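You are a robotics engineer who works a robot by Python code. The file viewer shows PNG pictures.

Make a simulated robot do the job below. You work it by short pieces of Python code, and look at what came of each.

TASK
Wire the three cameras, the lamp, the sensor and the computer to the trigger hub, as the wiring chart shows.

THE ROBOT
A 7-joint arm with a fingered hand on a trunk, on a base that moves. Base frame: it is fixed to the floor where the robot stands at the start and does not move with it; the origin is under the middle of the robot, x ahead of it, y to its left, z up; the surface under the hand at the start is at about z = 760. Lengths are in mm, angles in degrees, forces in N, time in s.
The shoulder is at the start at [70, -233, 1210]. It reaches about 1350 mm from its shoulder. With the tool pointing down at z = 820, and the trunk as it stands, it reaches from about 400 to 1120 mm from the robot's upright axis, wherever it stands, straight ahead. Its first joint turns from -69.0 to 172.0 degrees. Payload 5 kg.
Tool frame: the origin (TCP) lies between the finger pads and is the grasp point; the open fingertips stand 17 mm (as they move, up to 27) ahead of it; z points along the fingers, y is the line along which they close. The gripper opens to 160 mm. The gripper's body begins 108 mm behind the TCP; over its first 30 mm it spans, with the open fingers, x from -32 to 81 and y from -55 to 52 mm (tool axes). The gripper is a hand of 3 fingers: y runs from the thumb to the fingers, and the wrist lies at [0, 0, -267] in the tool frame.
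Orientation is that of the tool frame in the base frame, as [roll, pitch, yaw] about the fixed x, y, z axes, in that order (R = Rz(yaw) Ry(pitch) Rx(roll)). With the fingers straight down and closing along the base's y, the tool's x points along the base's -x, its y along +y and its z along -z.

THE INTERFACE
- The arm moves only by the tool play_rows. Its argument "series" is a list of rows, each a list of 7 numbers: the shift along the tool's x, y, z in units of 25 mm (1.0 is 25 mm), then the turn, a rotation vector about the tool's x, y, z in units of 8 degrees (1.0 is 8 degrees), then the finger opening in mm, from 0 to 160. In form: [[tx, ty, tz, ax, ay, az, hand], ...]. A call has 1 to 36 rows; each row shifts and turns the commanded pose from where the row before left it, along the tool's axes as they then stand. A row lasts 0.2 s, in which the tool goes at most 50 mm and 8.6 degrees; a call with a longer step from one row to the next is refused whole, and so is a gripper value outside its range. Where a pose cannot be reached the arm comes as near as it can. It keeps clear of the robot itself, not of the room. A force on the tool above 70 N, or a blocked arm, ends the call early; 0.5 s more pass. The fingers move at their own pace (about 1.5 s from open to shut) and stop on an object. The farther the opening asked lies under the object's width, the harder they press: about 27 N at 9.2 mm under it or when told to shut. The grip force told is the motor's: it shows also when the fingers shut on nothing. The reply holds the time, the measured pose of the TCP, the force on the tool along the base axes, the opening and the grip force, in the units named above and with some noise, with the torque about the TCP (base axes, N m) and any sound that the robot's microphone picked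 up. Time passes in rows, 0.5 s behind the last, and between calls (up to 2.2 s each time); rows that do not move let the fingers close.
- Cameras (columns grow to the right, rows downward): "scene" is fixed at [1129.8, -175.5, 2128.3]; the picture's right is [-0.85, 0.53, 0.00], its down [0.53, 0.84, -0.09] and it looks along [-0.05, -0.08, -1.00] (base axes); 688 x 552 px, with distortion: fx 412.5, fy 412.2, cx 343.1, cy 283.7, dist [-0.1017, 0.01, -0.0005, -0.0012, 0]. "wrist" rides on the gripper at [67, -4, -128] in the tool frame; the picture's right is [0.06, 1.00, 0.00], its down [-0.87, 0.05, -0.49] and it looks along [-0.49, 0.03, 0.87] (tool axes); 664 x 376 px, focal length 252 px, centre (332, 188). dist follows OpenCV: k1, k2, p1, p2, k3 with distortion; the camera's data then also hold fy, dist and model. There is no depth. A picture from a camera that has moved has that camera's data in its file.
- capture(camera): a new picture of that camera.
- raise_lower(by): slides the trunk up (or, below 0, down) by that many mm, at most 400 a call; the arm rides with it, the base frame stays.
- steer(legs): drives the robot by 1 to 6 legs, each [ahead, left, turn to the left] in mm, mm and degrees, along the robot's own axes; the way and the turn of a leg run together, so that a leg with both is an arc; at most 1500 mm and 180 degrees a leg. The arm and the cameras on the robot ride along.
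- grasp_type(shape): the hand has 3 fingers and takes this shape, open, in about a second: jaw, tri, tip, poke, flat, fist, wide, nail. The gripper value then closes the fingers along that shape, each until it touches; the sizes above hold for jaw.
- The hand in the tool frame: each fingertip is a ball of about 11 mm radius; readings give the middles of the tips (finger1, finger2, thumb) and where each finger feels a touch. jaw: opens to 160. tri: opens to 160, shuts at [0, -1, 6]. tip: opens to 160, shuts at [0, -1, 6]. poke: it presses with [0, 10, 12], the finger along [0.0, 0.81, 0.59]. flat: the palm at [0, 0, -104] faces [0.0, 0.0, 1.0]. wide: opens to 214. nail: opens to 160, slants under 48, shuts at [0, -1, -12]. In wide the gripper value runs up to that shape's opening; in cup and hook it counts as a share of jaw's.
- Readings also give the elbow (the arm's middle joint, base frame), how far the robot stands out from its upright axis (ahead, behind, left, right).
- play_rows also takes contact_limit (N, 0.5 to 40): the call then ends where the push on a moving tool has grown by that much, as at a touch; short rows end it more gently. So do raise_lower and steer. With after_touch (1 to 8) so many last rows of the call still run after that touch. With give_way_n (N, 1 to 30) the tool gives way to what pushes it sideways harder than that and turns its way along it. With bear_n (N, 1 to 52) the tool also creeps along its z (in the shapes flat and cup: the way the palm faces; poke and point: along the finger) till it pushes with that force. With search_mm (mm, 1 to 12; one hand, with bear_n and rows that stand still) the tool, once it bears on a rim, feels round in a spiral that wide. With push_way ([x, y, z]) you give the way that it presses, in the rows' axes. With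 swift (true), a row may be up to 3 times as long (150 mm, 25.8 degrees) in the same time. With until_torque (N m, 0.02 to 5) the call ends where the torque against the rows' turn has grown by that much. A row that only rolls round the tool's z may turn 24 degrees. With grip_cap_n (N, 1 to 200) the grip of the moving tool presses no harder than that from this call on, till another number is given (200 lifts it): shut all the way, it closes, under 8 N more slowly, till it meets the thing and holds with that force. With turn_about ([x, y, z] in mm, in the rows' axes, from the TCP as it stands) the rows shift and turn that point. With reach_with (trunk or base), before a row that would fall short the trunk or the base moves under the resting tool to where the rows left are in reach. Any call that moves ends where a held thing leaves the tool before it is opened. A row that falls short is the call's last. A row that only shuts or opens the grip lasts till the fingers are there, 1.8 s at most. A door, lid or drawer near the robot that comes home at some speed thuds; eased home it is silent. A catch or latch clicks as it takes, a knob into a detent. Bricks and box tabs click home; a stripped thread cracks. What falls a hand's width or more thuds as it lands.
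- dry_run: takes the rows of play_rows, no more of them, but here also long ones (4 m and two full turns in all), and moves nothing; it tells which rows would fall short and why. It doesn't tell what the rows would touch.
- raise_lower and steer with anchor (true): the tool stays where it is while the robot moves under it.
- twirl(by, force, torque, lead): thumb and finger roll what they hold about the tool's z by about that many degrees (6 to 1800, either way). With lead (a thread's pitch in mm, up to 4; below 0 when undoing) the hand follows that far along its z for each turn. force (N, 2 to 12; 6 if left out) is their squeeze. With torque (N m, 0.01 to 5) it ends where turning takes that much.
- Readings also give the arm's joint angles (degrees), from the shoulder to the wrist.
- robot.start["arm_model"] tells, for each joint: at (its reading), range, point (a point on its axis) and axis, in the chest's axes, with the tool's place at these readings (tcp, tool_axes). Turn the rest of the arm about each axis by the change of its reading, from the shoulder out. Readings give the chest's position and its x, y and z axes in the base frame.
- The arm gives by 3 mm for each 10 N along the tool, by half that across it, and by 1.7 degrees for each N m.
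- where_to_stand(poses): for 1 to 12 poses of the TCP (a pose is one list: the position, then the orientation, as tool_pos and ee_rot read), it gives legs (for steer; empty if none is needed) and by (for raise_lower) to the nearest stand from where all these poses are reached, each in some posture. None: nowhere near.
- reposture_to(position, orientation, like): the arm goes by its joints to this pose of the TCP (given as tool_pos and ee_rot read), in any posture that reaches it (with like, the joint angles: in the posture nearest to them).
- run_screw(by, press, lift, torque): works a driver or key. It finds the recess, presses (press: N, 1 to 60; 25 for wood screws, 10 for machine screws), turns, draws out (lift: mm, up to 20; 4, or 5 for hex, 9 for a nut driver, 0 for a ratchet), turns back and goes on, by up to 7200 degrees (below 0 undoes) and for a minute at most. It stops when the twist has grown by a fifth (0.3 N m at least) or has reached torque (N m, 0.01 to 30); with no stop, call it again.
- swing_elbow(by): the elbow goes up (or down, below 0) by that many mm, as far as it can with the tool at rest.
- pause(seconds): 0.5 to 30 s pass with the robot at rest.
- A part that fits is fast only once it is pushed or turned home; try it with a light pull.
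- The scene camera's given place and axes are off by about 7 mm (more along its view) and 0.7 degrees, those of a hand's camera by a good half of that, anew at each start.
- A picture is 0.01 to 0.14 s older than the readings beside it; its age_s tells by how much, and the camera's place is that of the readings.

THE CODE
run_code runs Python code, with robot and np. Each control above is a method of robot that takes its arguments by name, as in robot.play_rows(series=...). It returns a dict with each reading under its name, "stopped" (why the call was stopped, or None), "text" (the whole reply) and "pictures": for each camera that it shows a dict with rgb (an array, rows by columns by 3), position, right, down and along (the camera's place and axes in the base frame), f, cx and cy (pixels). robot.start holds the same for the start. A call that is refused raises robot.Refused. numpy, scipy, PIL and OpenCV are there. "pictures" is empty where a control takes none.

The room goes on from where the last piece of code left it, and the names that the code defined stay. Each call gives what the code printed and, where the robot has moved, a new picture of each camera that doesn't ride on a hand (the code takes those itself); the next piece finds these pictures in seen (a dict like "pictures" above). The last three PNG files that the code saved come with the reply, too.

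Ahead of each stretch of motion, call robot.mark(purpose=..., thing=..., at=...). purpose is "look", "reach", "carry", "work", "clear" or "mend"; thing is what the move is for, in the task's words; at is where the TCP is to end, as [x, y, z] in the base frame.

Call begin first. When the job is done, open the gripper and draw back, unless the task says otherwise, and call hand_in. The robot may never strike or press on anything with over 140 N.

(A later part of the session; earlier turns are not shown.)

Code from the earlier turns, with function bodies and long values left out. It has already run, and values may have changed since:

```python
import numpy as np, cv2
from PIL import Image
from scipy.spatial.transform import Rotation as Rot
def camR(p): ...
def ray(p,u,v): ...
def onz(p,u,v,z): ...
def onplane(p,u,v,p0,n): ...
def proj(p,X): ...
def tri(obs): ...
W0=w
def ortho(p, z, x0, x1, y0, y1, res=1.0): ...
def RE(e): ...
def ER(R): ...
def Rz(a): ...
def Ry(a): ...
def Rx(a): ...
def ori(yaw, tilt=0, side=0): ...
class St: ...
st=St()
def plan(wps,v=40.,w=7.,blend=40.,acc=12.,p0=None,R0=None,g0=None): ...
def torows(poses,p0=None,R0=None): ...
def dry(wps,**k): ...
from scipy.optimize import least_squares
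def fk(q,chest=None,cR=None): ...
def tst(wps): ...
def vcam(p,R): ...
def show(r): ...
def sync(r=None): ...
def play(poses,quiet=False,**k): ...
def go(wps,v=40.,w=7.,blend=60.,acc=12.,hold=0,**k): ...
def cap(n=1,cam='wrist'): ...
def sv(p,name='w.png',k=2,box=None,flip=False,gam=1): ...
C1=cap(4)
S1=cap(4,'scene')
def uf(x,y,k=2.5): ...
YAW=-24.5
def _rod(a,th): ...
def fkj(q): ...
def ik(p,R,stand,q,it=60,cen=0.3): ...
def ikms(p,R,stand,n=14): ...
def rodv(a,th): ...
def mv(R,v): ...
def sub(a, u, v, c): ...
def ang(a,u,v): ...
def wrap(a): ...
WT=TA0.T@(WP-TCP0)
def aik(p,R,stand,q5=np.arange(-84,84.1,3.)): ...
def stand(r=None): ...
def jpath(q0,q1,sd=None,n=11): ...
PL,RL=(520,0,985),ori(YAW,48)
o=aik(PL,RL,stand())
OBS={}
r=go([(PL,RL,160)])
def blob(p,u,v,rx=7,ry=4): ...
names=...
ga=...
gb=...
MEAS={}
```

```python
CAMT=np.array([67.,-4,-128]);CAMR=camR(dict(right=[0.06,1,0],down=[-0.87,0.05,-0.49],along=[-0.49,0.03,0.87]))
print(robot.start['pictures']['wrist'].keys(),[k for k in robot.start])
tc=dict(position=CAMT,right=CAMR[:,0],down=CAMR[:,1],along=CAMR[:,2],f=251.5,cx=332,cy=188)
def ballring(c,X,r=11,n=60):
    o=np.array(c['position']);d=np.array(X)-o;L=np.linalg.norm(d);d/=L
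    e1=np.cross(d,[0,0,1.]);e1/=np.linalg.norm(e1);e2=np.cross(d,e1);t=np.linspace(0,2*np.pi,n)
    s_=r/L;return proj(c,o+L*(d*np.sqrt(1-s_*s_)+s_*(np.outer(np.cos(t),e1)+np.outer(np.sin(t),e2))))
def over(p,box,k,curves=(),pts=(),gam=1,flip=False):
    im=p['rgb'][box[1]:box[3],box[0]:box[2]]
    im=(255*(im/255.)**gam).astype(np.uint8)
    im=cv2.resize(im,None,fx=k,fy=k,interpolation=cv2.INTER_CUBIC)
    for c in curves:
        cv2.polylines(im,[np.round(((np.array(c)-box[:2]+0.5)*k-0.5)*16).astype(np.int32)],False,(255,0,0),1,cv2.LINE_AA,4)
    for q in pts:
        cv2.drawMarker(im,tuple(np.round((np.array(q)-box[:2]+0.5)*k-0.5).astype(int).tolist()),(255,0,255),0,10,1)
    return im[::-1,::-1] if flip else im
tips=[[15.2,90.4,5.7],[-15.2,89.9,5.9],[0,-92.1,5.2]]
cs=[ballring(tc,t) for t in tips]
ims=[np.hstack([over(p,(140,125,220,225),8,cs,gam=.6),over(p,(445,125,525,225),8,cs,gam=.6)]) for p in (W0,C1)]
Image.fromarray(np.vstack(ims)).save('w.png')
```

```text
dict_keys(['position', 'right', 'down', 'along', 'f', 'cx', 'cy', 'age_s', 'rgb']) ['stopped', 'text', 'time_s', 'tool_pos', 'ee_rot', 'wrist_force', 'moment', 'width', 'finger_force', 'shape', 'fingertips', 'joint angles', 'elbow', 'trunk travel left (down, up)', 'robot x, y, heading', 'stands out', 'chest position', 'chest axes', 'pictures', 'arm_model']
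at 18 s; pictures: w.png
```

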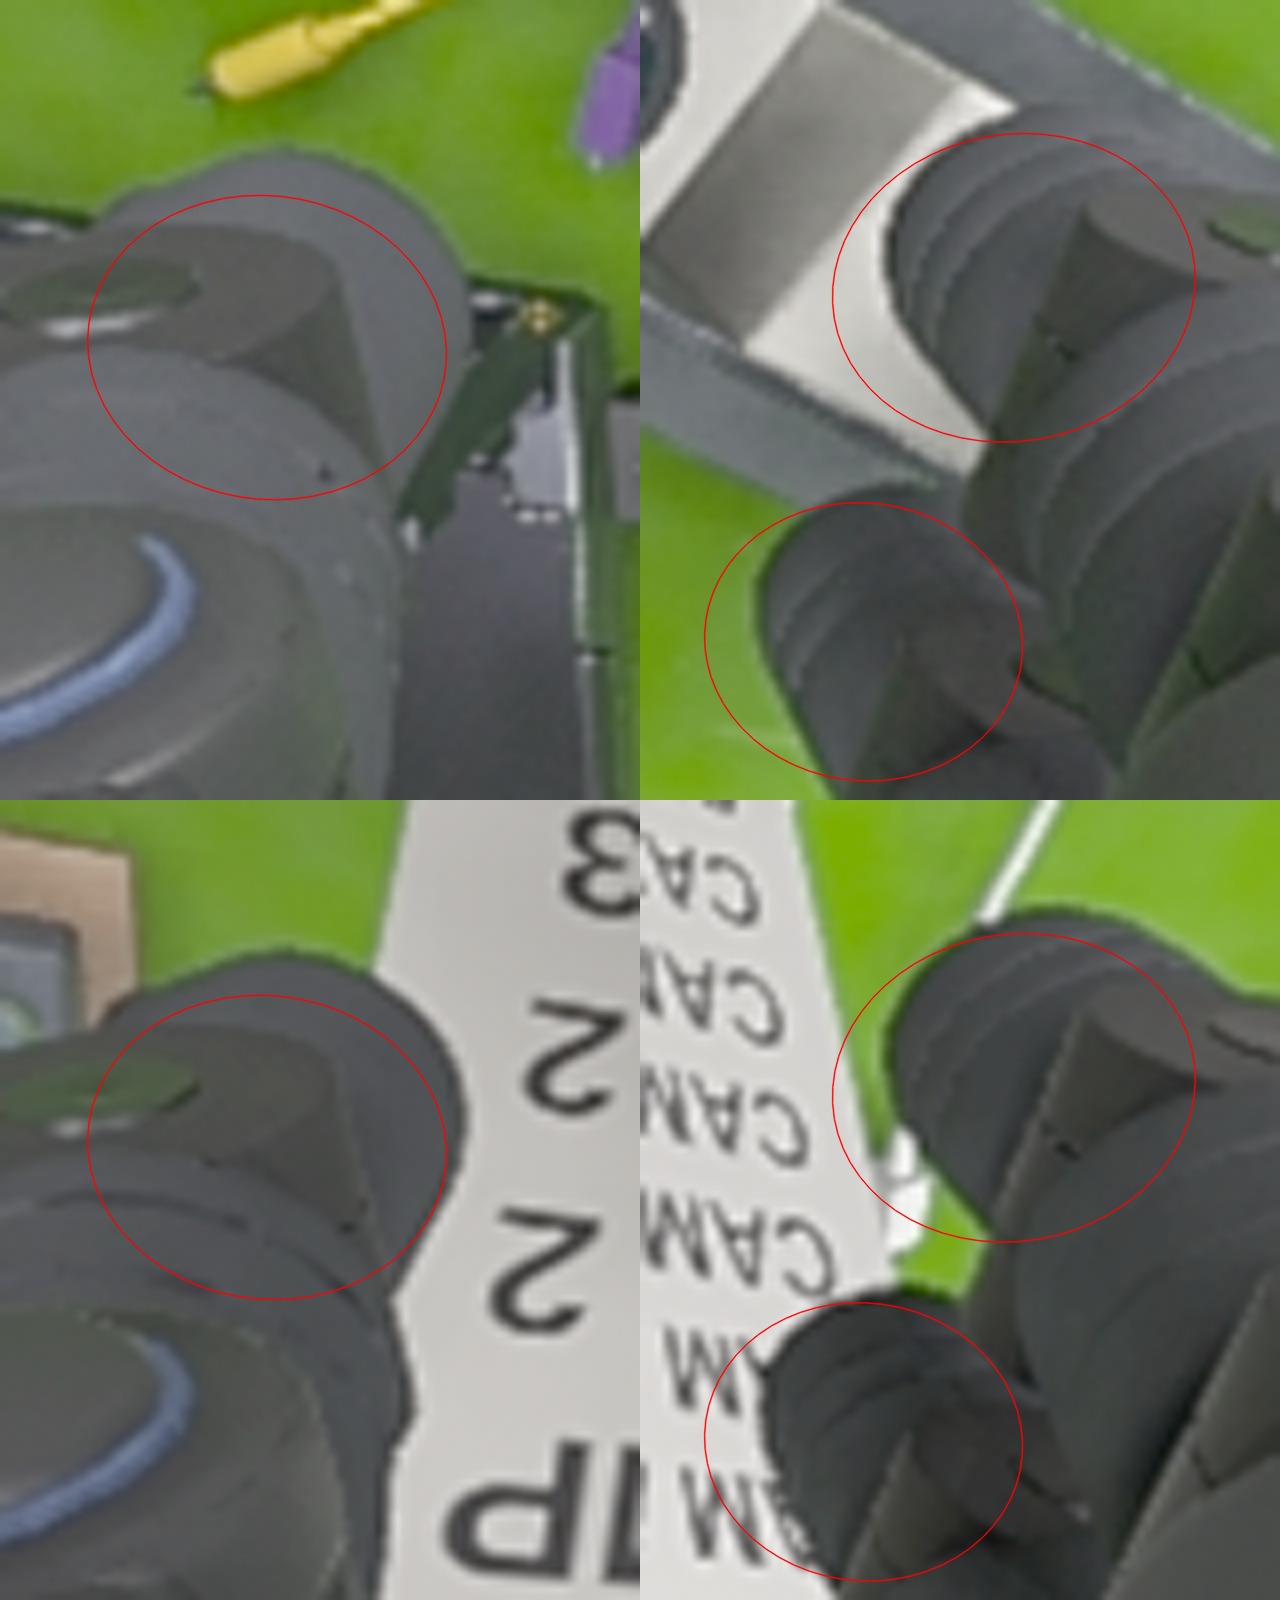

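```python
from scipy.ndimage import map_coordinates
def radial_edges(p,c,a0,a1,r0=13,r1=28,n=14):
    g=p['rgb'].astype(float).max(2);out=[]
    for a in np.radians(np.linspace(a0,a1,n)):
        rs=np.arange(r0,r1,0.1);xs=c[0]+rs*np.cos(a);ys=c[1]+rs*np.sin(a)
        v=map_coordinates(g,[ys,xs],order=3);d=np.gradient(v);i=d.argmax()
        if d[i]>2.5: out.append((xs[i],ys[i]))
    return np.array(out)
E=[(2,radial_edges(C1,(176,162),-60,20)),(2,radial_edges(W0,(176,162),-100,-20)),(0,radial_edges(C1,(497,157),175,275)),(0,radial_edges(W0,(497,157),175,235)),(1,radial_edges(W0,(478,201),170,225)),(1,radial_edges(C1,(478,201),190,260))]
print([len(e) for _,e in E])
def corr(p,x):
    q=dict(p);R=camR(p);q['position']=np.array(p['position'])+R@x[:3];R=R@Rot.from_rotvec(np.radians(x[3:6])).as_matrix()
    q['right'],q['down'],q['along']=R[:,0],R[:,1],R[:,2];return q
LOG=[(robot.start,W0),(st.last,OBS['b'])]
def mount():
    Ts=[];Rs=[]
    for r,c in LOG:
        R=RE(r['ee_rot']);Ts.append(R.T@(np.array(c['position'])-r['tool_pos']));Rs.append(R.T@camR(c))
    return np.mean(Ts,0),Rot.from_matrix(np.array(Rs)).mean().as_matrix(),np.array(Ts)
CAMT,CAMR,_=mount();print(_,CAMR.round(3).tolist())
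def tcam(): return dict(position=CAMT,right=CAMR[:,0],down=CAMR[:,1],along=CAMR[:,2],f=251.5,cx=332,cy=188)
HA={'H_LAMP':4,'H_T1':3,'H_T2':2,'H_T3':1,'H_D1':0,'H_D2':-1,'H_D3':-2,'H_SENS':-3,'H_LINK':-4}
TOP=[n for n in names if n not in HA]
def sockets(y):
    o=np.array([y[0],y[1],y[2]]);d=Rz(y[3])@[1,0,0];a=Rz(y[3])@[0,1,0];S={}
    for n,k in HA.items():S[n]=o+a*k*y[4]
    for i,n in enumerate(TOP):S[n]=o+a*y[7+i]+[0,0,y[5] if n!='PC' else y[6]]
    return S
Y0=np.r_[666.7,-61.7,805.7,-23.95,40.4,96,0,[243,149,104,22,-22,-104,-149,-243,-243]]
def resid(z):
    x=z[:6];rad=z[6];S=sockets(z[7:]);out=[x[:3]/3,x[3:]/0.35,[(rad-11)/0.7]]
    c=corr(tcam(),x)
    for i,e in E:
        for u,v in e:
            o,d=ray(c,u,v);out.append([(np.linalg.norm(np.cross(np.array(tips[i])-o,d))-rad)/1.0])
    cs={k:corr(p,x) for k,p in OBS.items()}
    for (k,n),uv in MEAS.items(): out.append((proj(cs[k],S[n])[0]-uv)/0.25)
    return np.concatenate(out)
sol=least_squares(resid,np.r_[np.zeros(6),11,Y0],loss='soft_l1');Z=sol.x
print(Z[:7],Z[7:]);cov=np.linalg.inv(sol.jac.T@sol.jac);print(np.sqrt(np.diag(cov))[:14]);print(np.sqrt(np.mean(sol.fun[-70:]**2))*.25)
print(sol.fun[7:-70].round(1))
```

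```text
[14, 11, 14, 14, 14, 14]
[[  67.32   -4.58 -127.59]
 [  67.37   -5.1  -128.  ]] [[0.062, -0.869, -0.491], [0.998, 0.054, 0.03], [0.0, -0.492, 0.871]]
[-0.74  0.96  8.62  0.35 -0.2  -0.32 14.41] [ 669.11  -66.5   804.72  -23.7    40.     95.46   -0.05  239.44  146.89  103.14   22.52  -21.39 -102.37 -146.61 -240.04 -240.7 ]
[0.54 1.22 1.97 0.19 0.17 0.08 1.09 1.48 0.69 0.83 0.19 0.11 0.45 0.38]
0.1150334666486504
[-0.3 -0.2 -0.2  0.   0.1  0.2  0.3  0.2  0.3  0.3  0.3  0.2 -0.1 -0.1  1.9  2.8  3.6 -0.9 -0.5 -0.5 -0.4 -0.1 -0.1  0.1  0.3  1.6 -0.   0.3  0.2  0.3  0.3
  0.2  0.1 -0.  -0.4  0.6 -0.8 -1.3 -1.7 -0.4 -0.1  0.1  0.3  0.2  0.5  0.4  0.4  0.4  0.3  0.3  0.1  0.1 -0.  -1.5 -1.1 -0.9 -0.7 -0.4 -0.1 -0.1 -0.   0.1
  0.2  0.2  0.2  0.2  0.1 -0.5  2.7 -0.2 -0.1  0.1  0.1 -0.1 -0.   1.5 -0.1 -0.4 -0.3 -0.4 -0.6]
at 18 s; pictures: none, as the robot has not moved
```

```python
def fit(wt=1.0,show_=True,z0=None):
    def resid(z):
        x=z[:6];S=sockets(z[6:]);out=[x[:3]/3,x[3:]/0.35]
        c=corr(tcam(),x)
        if wt:
          for i,e in E:
            for u,v in e:
                o,d=ray(c,u,v);out.append([(np.linalg.norm(np.cross(np.array(tips[i])-o,d))-11)*wt])
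        cs={k:corr(p,x) for k,p in OBS.items()}
        for (k,n),uv in MEAS.items(): out.append((proj(cs[k],S[n])[0]-uv)/0.2)
        return np.concatenate(out)
    sol=least_squares(resid,np.r_[np.zeros(6),Y0] if z0 is None else z0,loss='soft_l1');Z=sol.x
    cov=np.linalg.inv(sol.jac.T@sol.jac)
    if show_:print(Z[:6],Z[6:]);print('  sd',np.sqrt(np.diag(cov))[:13],'rms px',np.sqrt(np.mean(sol.fun[-2*len(MEAS):]**2))*.2)
    return Z
Z=fit(0);Z1=fit(0.3)
c=corr(tcam(),Z1[:6]);cs=[ballring(c,t) for t in tips];pts=np.vstack([e for _,e in E])
ims=[np.hstack([over(p,(140,125,220,225),7,cs,pts,gam=.6),over(p,(445,125,525,225),7,cs,pts,gam=.6)]) for p in (C1,)]
Image.fromarray(np.vstack(ims)).save('w.png')
Image.fromarray(ortho(S1,765,250,850,-400,300,0.6)).save('o.png')
```

```text
[ 0.03  0.63 17.04  0.07 -0.18 -0.16] [ 675.81  -67.77  805.72  -23.9    39.66   94.26   -0.08  238.12  145.83  102.25   22.05  -21.56 -101.87 -145.69 -238.05 -238.15]
  sd [2.92 2.44 2.72 0.15 0.19 0.07 2.44 2.84 2.23 0.17 0.12 0.4  0.29] rms px 0.04449431751491016
[-0.3   4.53  5.21  0.6  -0.11 -0.41] [ 667.21  -64.84  806.86  -23.54   40.14   96.15    0.03  239.68  147.17  103.38   22.64  -21.36 -102.54 -146.93 -240.7  -241.75]
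  sd [0.81 0.84 1.46 0.16 0.18 0.08 1.34 0.66 0.94 0.19 0.08 0.34 0.33] rms px 0.16453483948061612
at 18 s; pictures: w.png, o.png
```

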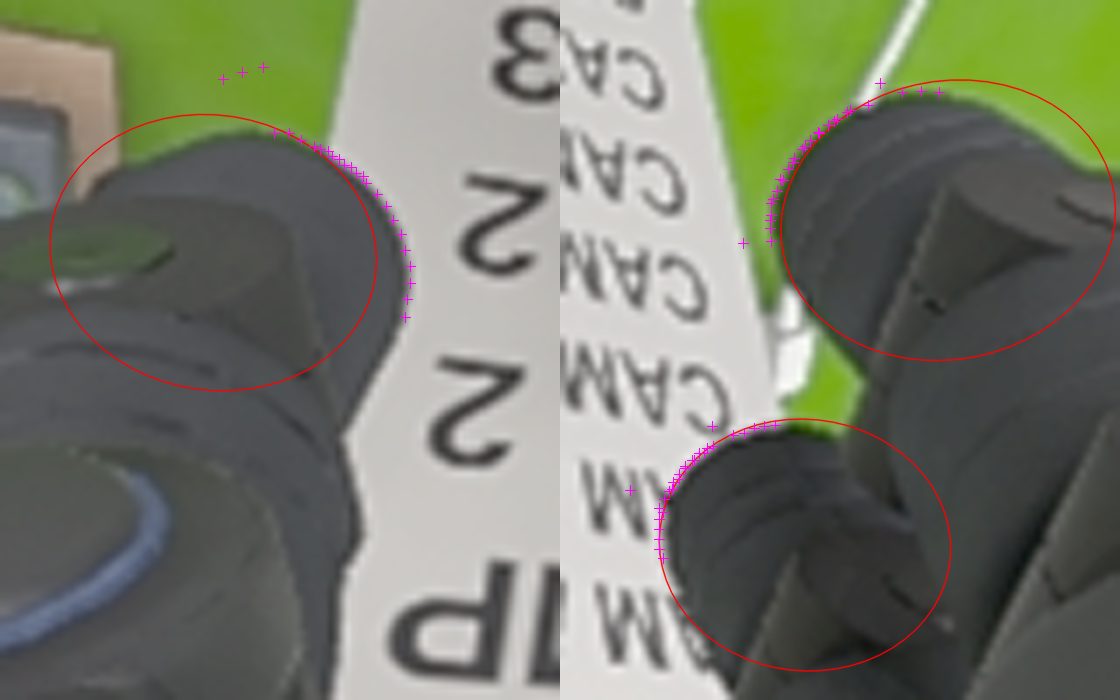

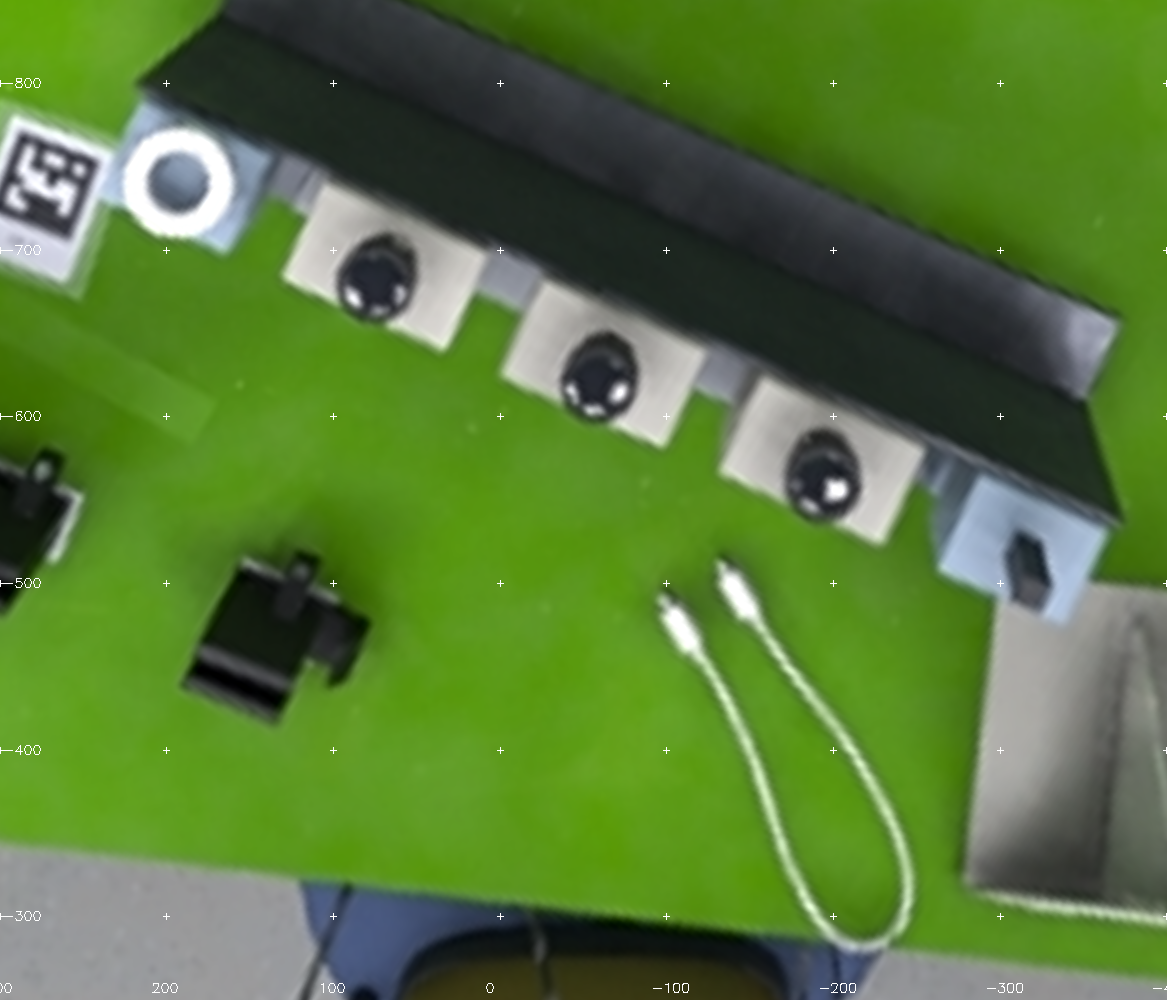

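```python
Image.fromarray(ortho(S1,765,940,1560,-680,340,0.65)).save('o.png')
Image.fromarray(ortho(S1,765,480,860,-780,-380,0.4)).save('o2.png')
for nm,p,yaw in [('w3',(1345,-565,770),-110),('w3b',(1380,-578,770),-110),('w2',(1262,28,770),60),('blue',(1143,-42,770),120),('y3',(1092,72,770),180),('red',(990,78,770),-90)]:
    for tl in (0,25):
        print(nm,tl,robot.where_to_stand(poses=[[*p,*ER(ori(yaw,tl))]])['text'].replace('\n',' '))
```

```text
w3 0 legs: [[450.0, -375.0, 0.0], [0.0, 0.0, 15.0]] by: -300.0
w3 25 legs: None by: None
w3b 0 legs: None by: None
w3b 25 legs: None by: None
w2 0 legs: [[375.0, -75.0, 0.0], [0.0, 0.0, 30.0]] by: -300.0
w2 25 legs: [[375.0, -75.0, 0.0], [0.0, 0.0, 15.0]] by: -300.0
blue 0 legs: [[375.0, -75.0, 0.0]] by: -300.0
blue 25 legs: [[450.0, -150.0, 0.0]] by: -300.0
y3 0 legs: [[375.0, -75.0, 0.0]] by: -200.0
y3 25 legs: [[375.0, -75.0, 0.0], [0.0, 0.0, 15.0]] by: -400.0
red 0 legs: [[225.0, 0.0, 0.0]] by: -300.0
red 25 legs: [[225.0, 0.0, 0.0]] by: -300.0
at 18 s; pictures: scene, o.png, o2.png
```

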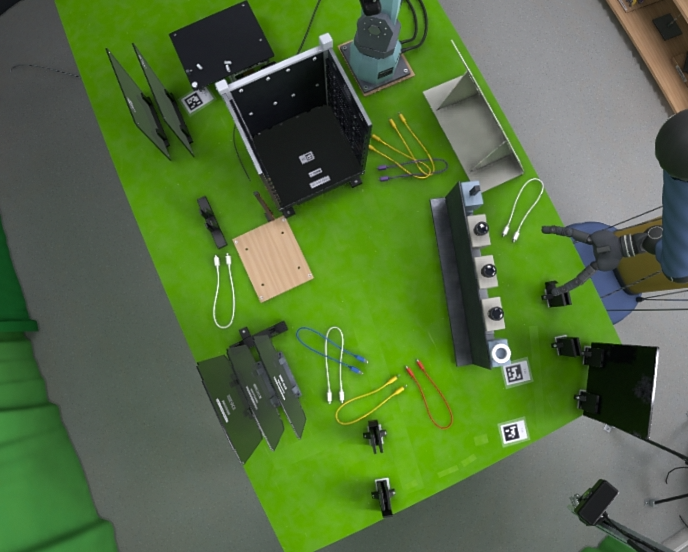

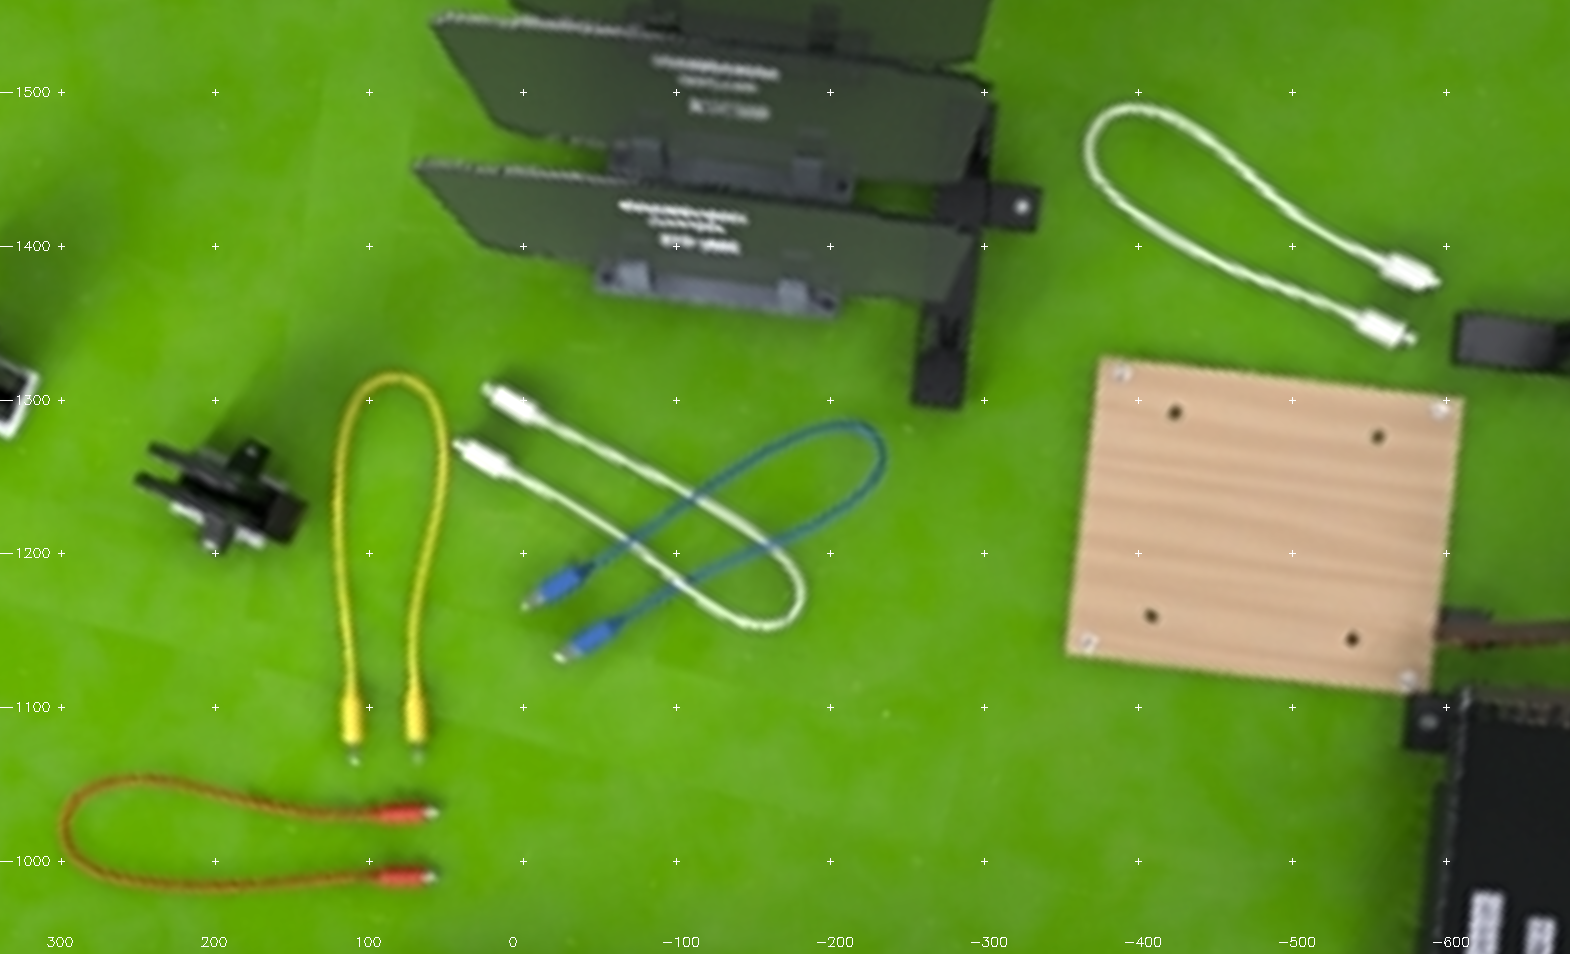

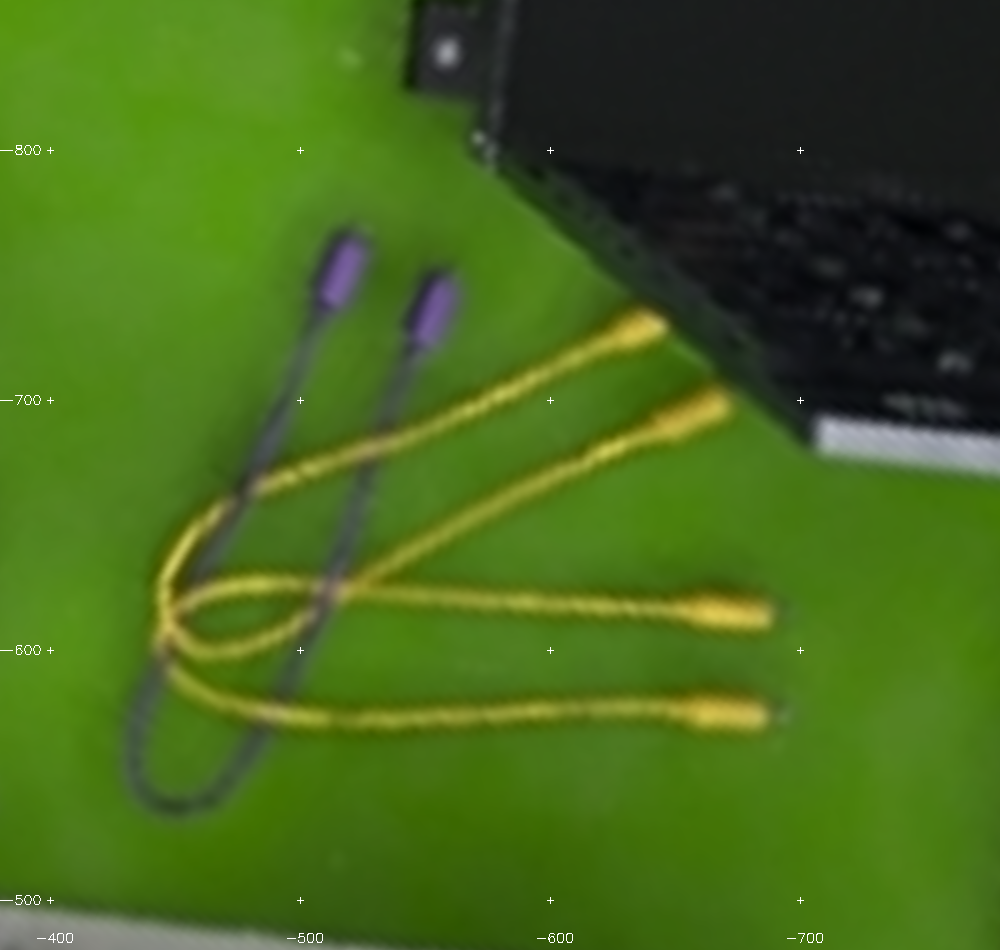

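```python
RY=-23.9
DD=Rz(RY)@[1,0,0];AA=Rz(RY)@[0,1,0];ORG=np.array([667.5,-63.5,0])
def rk(a,n,z): return ORG+AA*a-DD*n+[0,0,z]
def ran(p): q=np.array(p,float)-ORG;return np.array([q@AA,-q@DD,q[2]])
BOX={}
def addbox(n,c,h,R=np.eye(3)): BOX[n]=(np.array(c,float),np.array(h,float),R)
addbox('rack',rk(0,-32,847),[32,284,88],Rz(RY))
for a_ in(-124,0,124,240):addbox('lens%d'%a_,rk(a_,-28,950),[19,19,16],Rz(RY))
addbox('sensrod',rk(-240,-28,960),[8,8,27],Rz(RY))
addbox('chart',[359,-488,893],[3,215,155],Rz(-6.5)@Ry(30))
addbox('chartbase',[400,-500,800],[90,205,40],Rz(-6.5))
addbox('holder1',[485,118,810],[30,45,52],Rz(-24));addbox('holder2',[545,275,810],[30,45,52],Rz(-30))
addbox('panel',[525,450,920],[15,135,160],Rz(-40))
addbox('cube',[945,-745,925],[150,175,168],Rz(-6.5))
addbox('teal',[540,-920,1000],[110,115,240],Rz(-6.5))
addbox('plates',[1450,-125,910],[90,175,155],Rz(-6.5))
addbox('clip',[1235,185,810],[35,50,52],Rz(-20))
def sdf(P):
    P=np.atleast_2d(P);o={}
    for n,(c,h,R) in BOX.items():
        q=np.abs((P-c)@R)-h;o[n]=np.linalg.norm(np.maximum(q,0),axis=1)+np.minimum(q.max(1),0)
    return o
HS=np.array([[0,0,-135,52],[55,-4,-128,28],[0,0,-180,48],[0,0,-225,48],[0,0,-267,58]],float)
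def clear(p,R,el=None,ex=()):
    P=np.array(p)+HS[:,:3]@R.T;r=HS[:,3]
    if el is not None:
        w=np.array(p)+R@WT;t=np.linspace(0,1,9)[:,None];P=np.vstack([P,w*(1-t)+np.array(el)*t]);r=np.r_[r,np.linspace(55,75,9)]
    o={n:(d-r).min() for n,d in sdf(P).items() if n not in ex};n=min(o,key=o.get);return round(float(o[n])),n
def chk(wps,**k):
    ps=plan(wps,**{a:b for a,b in k.items() if a in('v','w','blend','acc')});c=min(clear(p,R) for p,R,g in ps)
    rows=torows(ps)
    if len(rows)>36: rows=torows([ps[i] for i in np.unique(np.linspace(0,len(ps)-1,37).round().astype(int))[1:]])
    r=robot.dry_run(series=rows);print(len(ps),'clear',c,'|',r['text'].split('\n')[0][:230]);return r
Rg=ori(32,25);pg=np.array([474,-108,775.]);pre=pg-Rg[:,2]*75
print(pre,aik(pre,Rg,stand())[:3])
chk([(pre,Rg,44),(pg,Rg,30)]);
print(clear(pg,Rg,[200,-380,1400]))
```

```text
[ 447.12 -124.8   842.97] [[  11.4    59.99  -37.65  111.72  -51.    -27.77  -25.84   32.28  -54.3  -411.91 1239.93]
 [  15.45   62.15  -43.98  111.92  -48.    -26.68  -24.38   32.08  -42.74 -423.55 1261.06]
 [  20.29   64.07  -51.06  112.11  -45.    -25.65  -22.91   31.89  -30.06 -433.73 1282.21]]
13 clear (71, 'chart') | every row is in reach
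(71, 'chart')
at 18 s; pictures: scene
```

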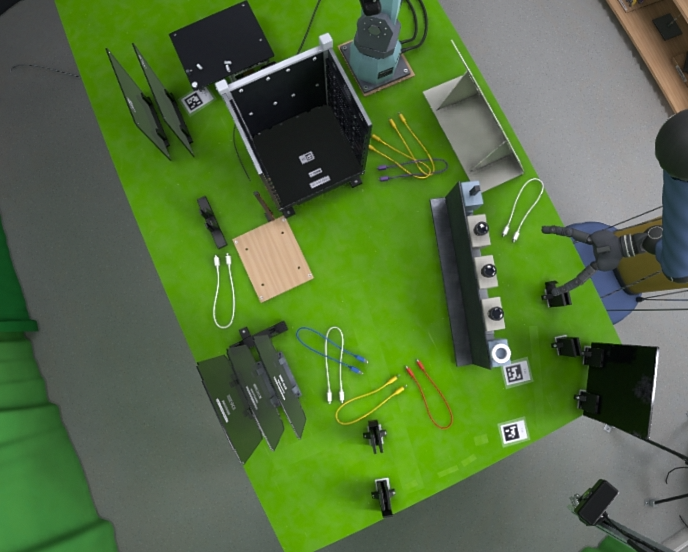

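```python
def look(key=None,n=4,k=2.5,name='w.png'):
    c=cap(n);LOG.append((st.last,c))
    if key: OBS[key]=c
    if name: sv(c,name,k,flip=True)
    return c
robot.mark(purpose='reach',thing='white lead, first plug',at=pg.tolist())
r=robot.grasp_type(shape='nail');st.last=r;print(r['fingertips'],r['width'])
r=go([(pre,Rg,44)],hold=1);print(r['text'])
c=look('c')
```

```text
[[15.2, 90.4, 5.7], [-15.4, 89.9, 5.9], [-0.1, -92.1, 5.2]] 160.1
t 23.6 pos [448.2, -126.3, 842.4] rot [179.7, 25.2, -148.3] F [-1.1, -0.4, -0.6] M [0.01, 0.02, -0.01] w 42.4 gf 0.0 stop None
time_s: 23.6
tool_pos: [448.2, -126.3, 842.4]
ee_rot: [179.7, 25.2, -148.3]
wrist_force: [-1.1, -0.4, -0.6]
moment: [0.01, 0.02, -0.01]
width: 42.4
finger_force: 0.0
shape: nail
fingertips: [[14.6, 31.5, -11.2], [-15.0, 31.8, -10.9], [0.4, -33.8, -12.7]]
joint angles: [81.0, 63.0, -131.4, 114.4, -17.5, -20.7, -8.5]
elbow: [127.5, -461.8, 1462.0]
joints allow a turn about the tool's z of: [180.0, -160.0]
trunk travel left (down, up): [-920.0, 20.0]
robot x, y, heading: [-85.4, 308.6, -10.0]
stands out: [654.0, 280.0, 280.0, 827.0]
chest position: [-80.9, 299.0, 1529.1]
chest axes: [[0.9847, -0.1741, -0.0034], [0.1741, 0.9847, 0.0053], [0.0024, -0.0058, 1.0]]
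at 24 s; pictures: scene, w.png
```

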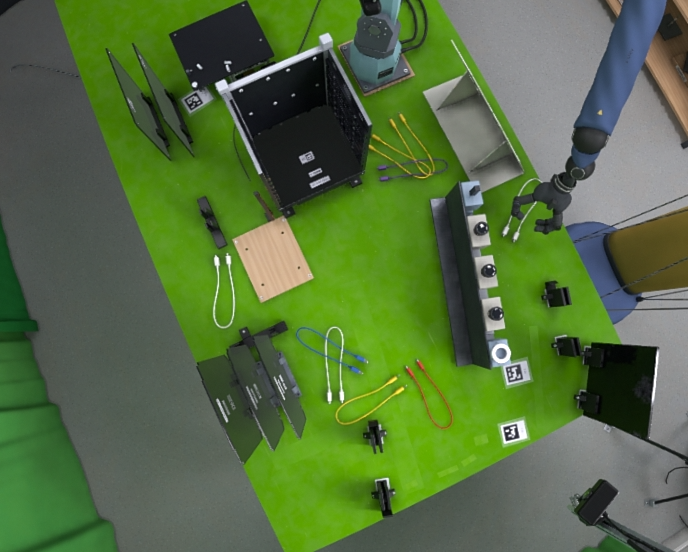

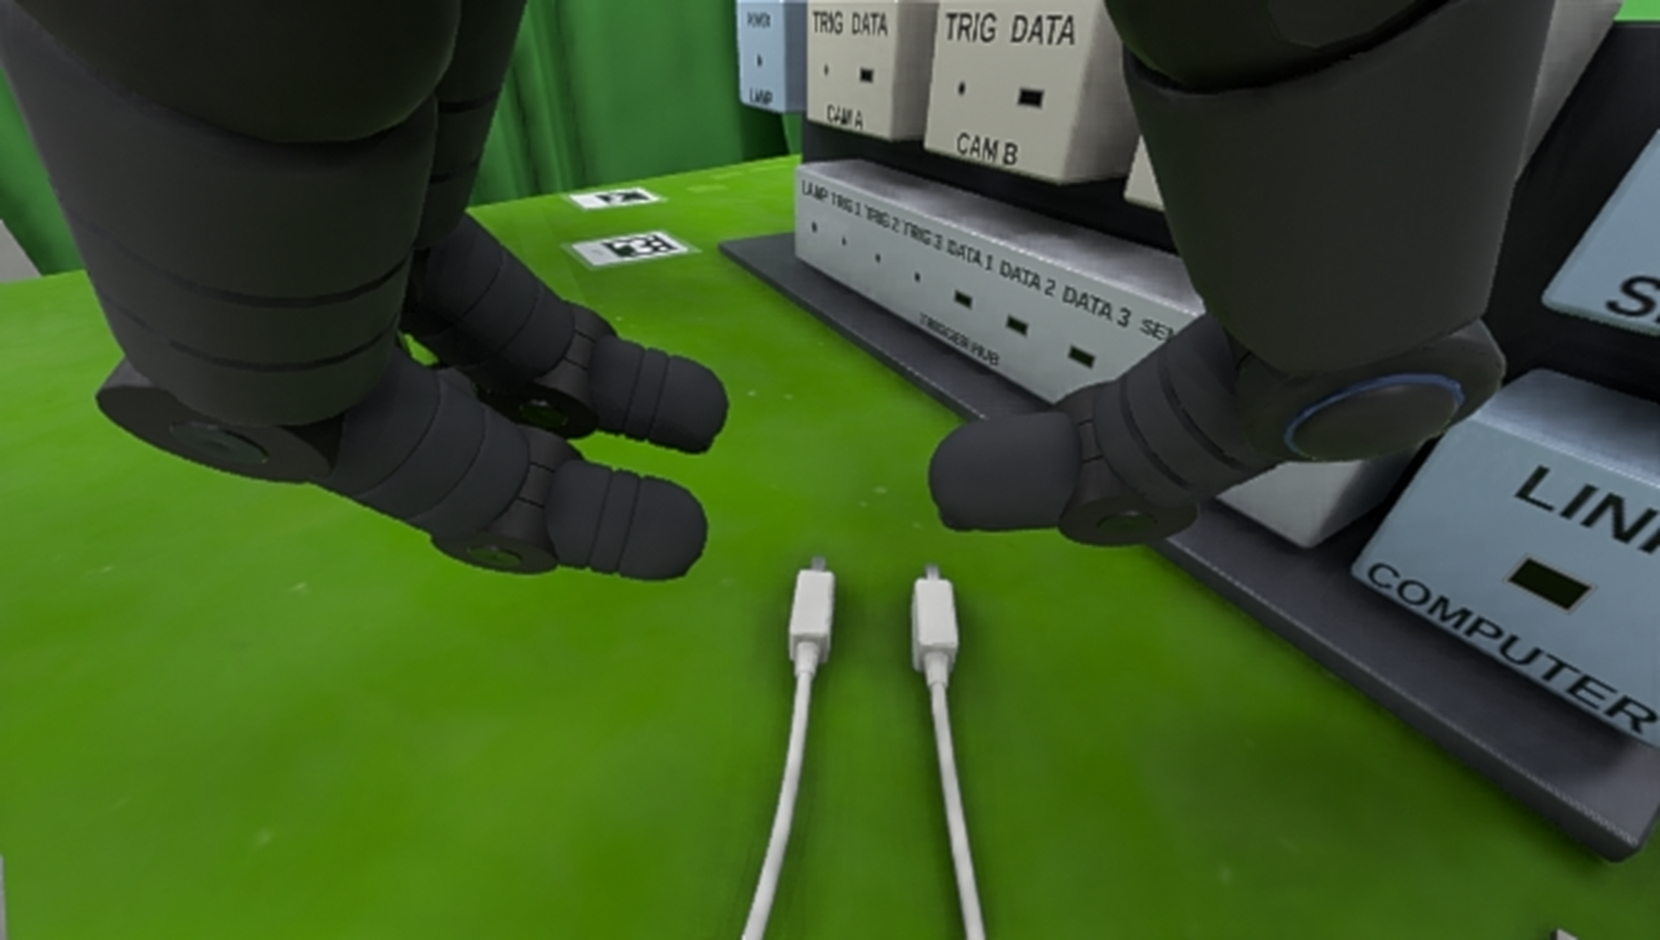

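```python
c=cap(12);OBS['c']=c
sv(c,'w.png',16,(275,90,360,160),flip=True,gam=1.0)
for nm,(x,y) in dict(tip=(818,557),bodyf=(816,572),bodyr=(810,640),rearbot=(810,668),l=(790,635),r=(831,635),relief=(805,678)).items():
    print(nm,[onz(c,*uf(x,y),z).round(1).tolist() for z in (760,770,780)])
sv(W0,'w2.png',12,(420,0,490,40))
sv(OBS['a'],'w3.png',12,(270,160,460,215),flip=True)
```

```text
tip [[497.8, -86.9, 760.0], [489.1, -93.0, 770.0], [480.5, -99.1, 780.0]]
bodyf [[490.7, -91.1, 760.0], [482.5, -96.9, 770.0], [474.3, -102.8, 780.0]]
bodyr [[463.7, -108.3, 760.0], [457.1, -113.2, 770.0], [450.5, -118.0, 780.0]]
rearbot [[454.7, -115.0, 760.0], [448.6, -119.5, 770.0], [442.6, -123.9, 780.0]]
l [[461.4, -101.6, 760.0], [454.9, -106.9, 770.0], [448.5, -112.1, 780.0]]
r [[469.6, -112.8, 760.0], [462.6, -117.4, 770.0], [455.7, -122.0, 780.0]]
relief [[450.7, -116.0, 760.0], [444.9, -120.4, 770.0], [439.1, -124.8, 780.0]]
at 24 s; pictures: w.png, w2.png
```

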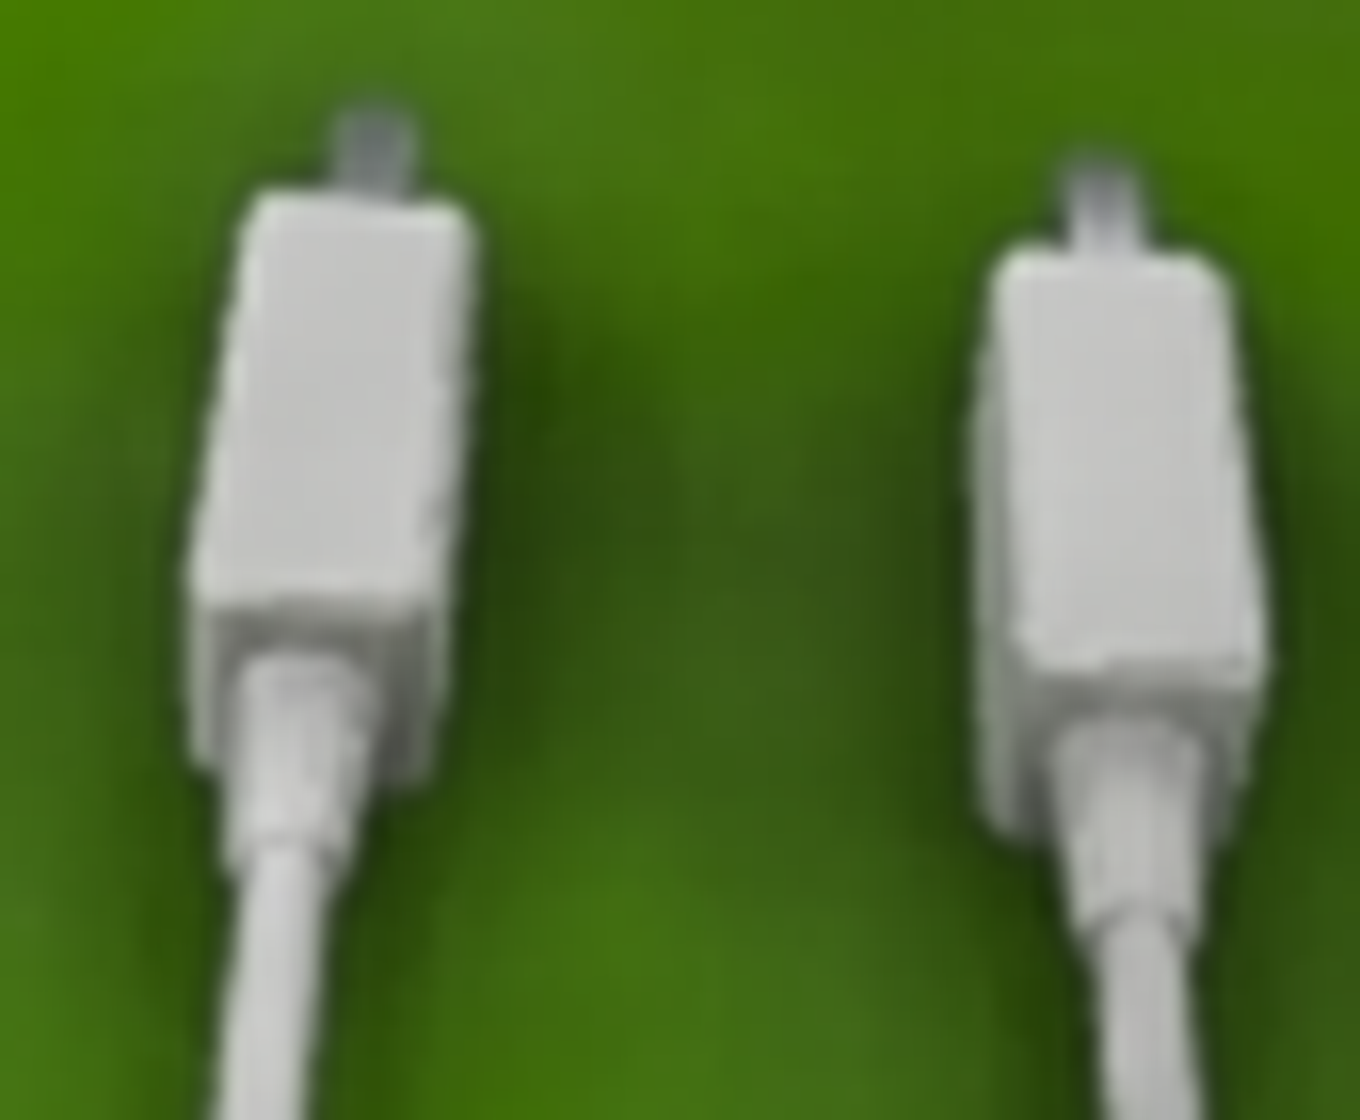

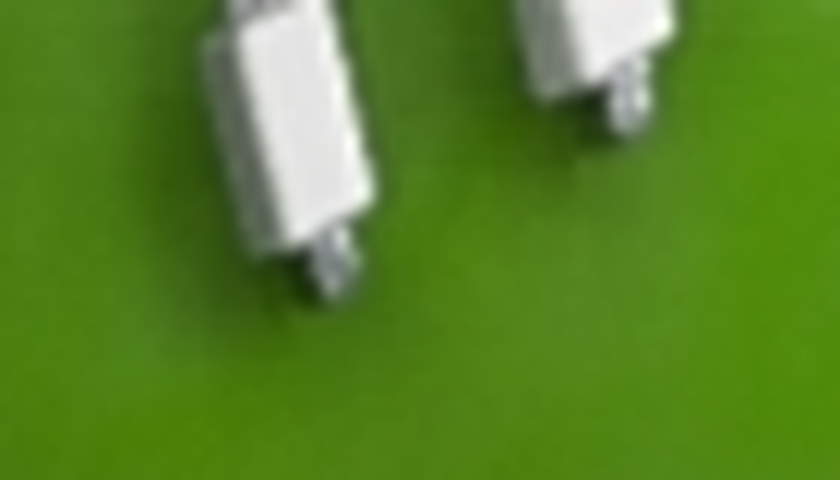

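```python
gc={'POWER':(759,61),'A_TRIG':(826,70),'A_DATA':(866,75),'B_TRIG':(961,89),'B_DATA':(1030,97),'H_LAMP':(814,227),'H_T1':(844,241),'H_T2':(878,258),'H_T3':(917,277),'H_D1':(963,298),'H_D2':(1017,325),'H_D3':(1081,356),'PC':(1550,584)}
for n,g in gc.items():
    rx,ry=(22,15) if n=='PC' else (8,7) if 'D' in n else (4,4)
    MEAS['c',n]=blob(OBS['c'],*uf(*g),rx=rx,ry=ry)
CAMT,CAMR,_=mount();print(_)
def fit(sp=0.5,sr=0.08,show_=True,ff=False):
    keys=sorted({k for k,n in MEAS});ny=len(Y0)
    def resid(z):
        x=z[:6];S=sockets(z[6:6+ny]);pv=z[6+ny:-1].reshape(-1,6);out=[x[:3]/3,x[3:]/0.35,(pv[:,:3]/sp).ravel(),(pv[:,3:]/sr).ravel(),[z[-1]/(3 if ff else .01)]]
        cs={k:corr(OBS[k],x+pv[i]) for i,k in enumerate(keys)}
        for k in keys:
            cs[k]['f']=251.5+z[-1]
            ns=[n for kk,n in MEAS if kk==k]
            out.append(((proj(cs[k],[S[n] for n in ns])-[MEAS[k,n] for n in ns])/0.15).ravel())
        return np.concatenate(out)
    sol=least_squares(resid,np.r_[np.zeros(6),Y0,np.zeros(6*len(keys)+1)],loss='soft_l1');Z=sol.x
    cov=np.linalg.inv(sol.jac.T@sol.jac)
    if show_:
        print(Z[:6],Z[6:6+ny],'df',Z[-1]);print('  sd',np.sqrt(np.diag(cov))[:13],'rms px',np.sqrt(np.mean(sol.fun[-2*len(MEAS):]**2))*.15)
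        if len(keys)<8:print(Z[6+ny:-1].reshape(-1,6))
    return Z
Z=fit();fit(0.05,0.01);fit(ff=True);
```

```text
[[  67.32   -4.58 -127.59]
 [  67.37   -5.1  -128.  ]
 [  67.61   -3.18 -127.76]]
[-1.84  0.8   1.06  0.06 -0.03 -0.1 ] [ 664.39  -63.8   809.    -23.86   40.09   95.28    0.05  240.67  147.36  103.24   22.13  -22.01 -103.11 -147.33 -240.45 -240.37] df 1.1378449248319867e-05
  sd [1.23 2.43 1.6  0.08 0.22 0.11 1.01 1.44 2.74 0.24 0.13 0.32 0.17] rms px 0.041621846198711385
[[ 0.09 -0.28  0.13  0.04 -0.01 -0.02]
 [-0.    1.55 -0.23 -0.04  0.02 -0.03]
 [-0.14 -0.23  0.11  0.01 -0.    0.05]]
[-2.97 -2.73  2.6   0.01 -0.12 -0.12] [ 663.98  -65.67  806.18  -23.9    40.     95.      0.08  240.54  147.18  103.16   22.21  -21.84 -102.85 -147.03 -240.1  -239.86] df 0.00010740711790480435
  sd [0.6  2.21 1.3  0.04 0.13 0.06 0.33 1.2  2.27 0.14 0.05 0.15 0.17] rms px 0.07197763816567501
[[ 0.02 -0.03  0.01  0.01  0.   -0.  ]
 [-0.    1.52 -0.02 -0.06  0.   -0.  ]
 [-0.02 -0.03  0.01  0.01 -0.    0.01]]
[-1.93  0.76  1.01  0.05 -0.03 -0.1 ] [ 664.36  -63.89  809.03  -23.87   40.08   95.25    0.05  240.63  147.33  103.22   22.12  -22.01 -103.09 -147.3  -240.41 -240.31] df 0.0837745092084208
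  sd [1.5  2.46 1.67 0.1  0.22 0.11 1.06 1.72 2.74 0.24 0.16 0.44 0.17] rms px 0.041655867294564
[[ 0.1  -0.28  0.13  0.04 -0.01 -0.02]
 [-0.01  1.55 -0.23 -0.04  0.01 -0.03]
 [-0.14 -0.23  0.11  0.   -0.    0.05]]
at 24 s; pictures: none, as the robot has not moved
```

```python
XC=np.array([-2.9,0.,2.0,0.03,-0.1,-0.11])
def cc(p): return corr(p,XC)
TZ=760.
def boxc(L,W,H): # origin at the middle of the body's front face; x toward the tip
    return {a+b+c_:np.array([0 if a=='F' else -L,W/2 if b=='L' else -W/2,H/2 if c_=='T' else -H/2]) for a in'FR' for b in'LR' for c_ in'TB'}
f16=lambda x,y:(360-x/16-.5,160-y/16-.5)
o1=dict(FLT=(250,190),FRT=(480,205),RRT=(447,610),RLT=(185,595),RLB=(190,775),RRB=(430,790))
o2=dict(FLT=(990,248),FRT=(1230,255),RRT=(1270,675),RLT=(1015,668),RLB=(985,835),RRB=(1230,840))
cam=cc(OBS['c'])
def rs(z):
    L,W,H=z[:3];B=boxc(L,W,H);out=[]
    for o,(x,y,yw) in((o1,z[3:6]),(o2,z[6:9])):
        for k,uv in o.items(): out.append(proj(cam,Rz(yw)@B[k]+[x,y,TZ+H/2])[0]-f16(*uv))
    return np.concatenate(out)
so=least_squares(rs,[30,13,20,474,-103,32,495,-137,30]);print(so.x,np.abs(so.fun).max())
print(onz(cam,*f16(377,100),TZ+so.x[2]/2+6))
print(OBS['b']['position'])
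```

```text
[  27.75   12.37   13.24  482.67 -101.35   31.1   503.2  -135.58   31.1 ] 0.6707480469169553
[489.84 -97.04 772.62]
[ 390.7   52.3 1019.4]
at 24 s; pictures: none, as the robot has not moved
```

```python
r=robot.grasp_type(shape='tip');st.last=r;print(r['fingertips'],r['width'])
st.g=160.
Rg=ori(31.1,0);pc_=np.array([470.8,-108.5,0])
pre=pc_-Rz(31.1)@[8,0,0]+[0,0,TZ+17+28]
robot.mark(purpose='reach',thing='white lead, first plug',at=(pre-[0,0,26]).tolist())
r=go([(pre,Rg,30)],v=20,w=4,hold=2);print(r['text'])
```

```text
[[14.8, 89.7, 7.0], [-14.0, 90.1, 7.7], [-0.1, -90.5, 5.7]] 159.2
t 27.0 pos [464.8, -114.9, 803.3] rot [-180.0, 0.0, -148.9] F [-0.3, 0.4, -0.4] M [-0.04, 0.0, -0.02] w 32.7 gf 1.3 stop None
time_s: 27.0
tool_pos: [464.8, -114.9, 803.3]
ee_rot: [-180.0, 0.0, -148.9]
wrist_force: [-0.3, 0.4, -0.4]
mean force: [0.14, -0.02, 0.02]
moment: [-0.04, 0.0, -0.02]
width: 32.7
finger_force: 1.3
shape: tip
fingertips: [[14.6, 26.1, 6.8], [-15.0, 26.6, 6.4], [0.4, -30.1, 4.1]]
joint angles: [79.4, 46.3, -124.2, 103.7, -50.3, -16.8, 12.6]
elbow: [267.3, -382.0, 1436.4]
joints allow a turn about the tool's z of: [170.0, -190.0]
trunk travel left (down, up): [-920.0, 20.0]
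robot x, y, heading: [-85.4, 308.6, -10.0]
stands out: [711.0, 280.0, 280.0, 724.0]
chest position: [-79.1, 300.1, 1533.7]
chest axes: [[0.9848, -0.1739, -0.0042], [0.1739, 0.9848, 0.0046], [0.0034, -0.0052, 1.0]]
at 27 s; pictures: scene
```

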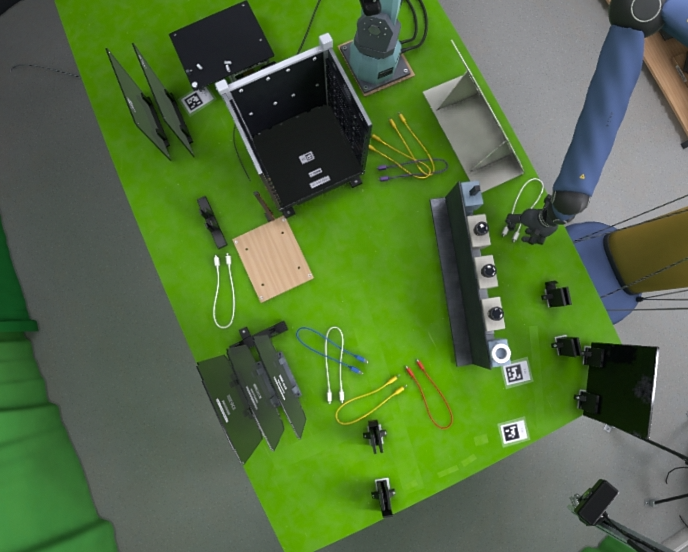

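```python
c=look('d',8);sv(c,'w2.png',8,(240,90,420,230),flip=True)
```

```text
at 27 s; pictures: w.png, w2.png
```

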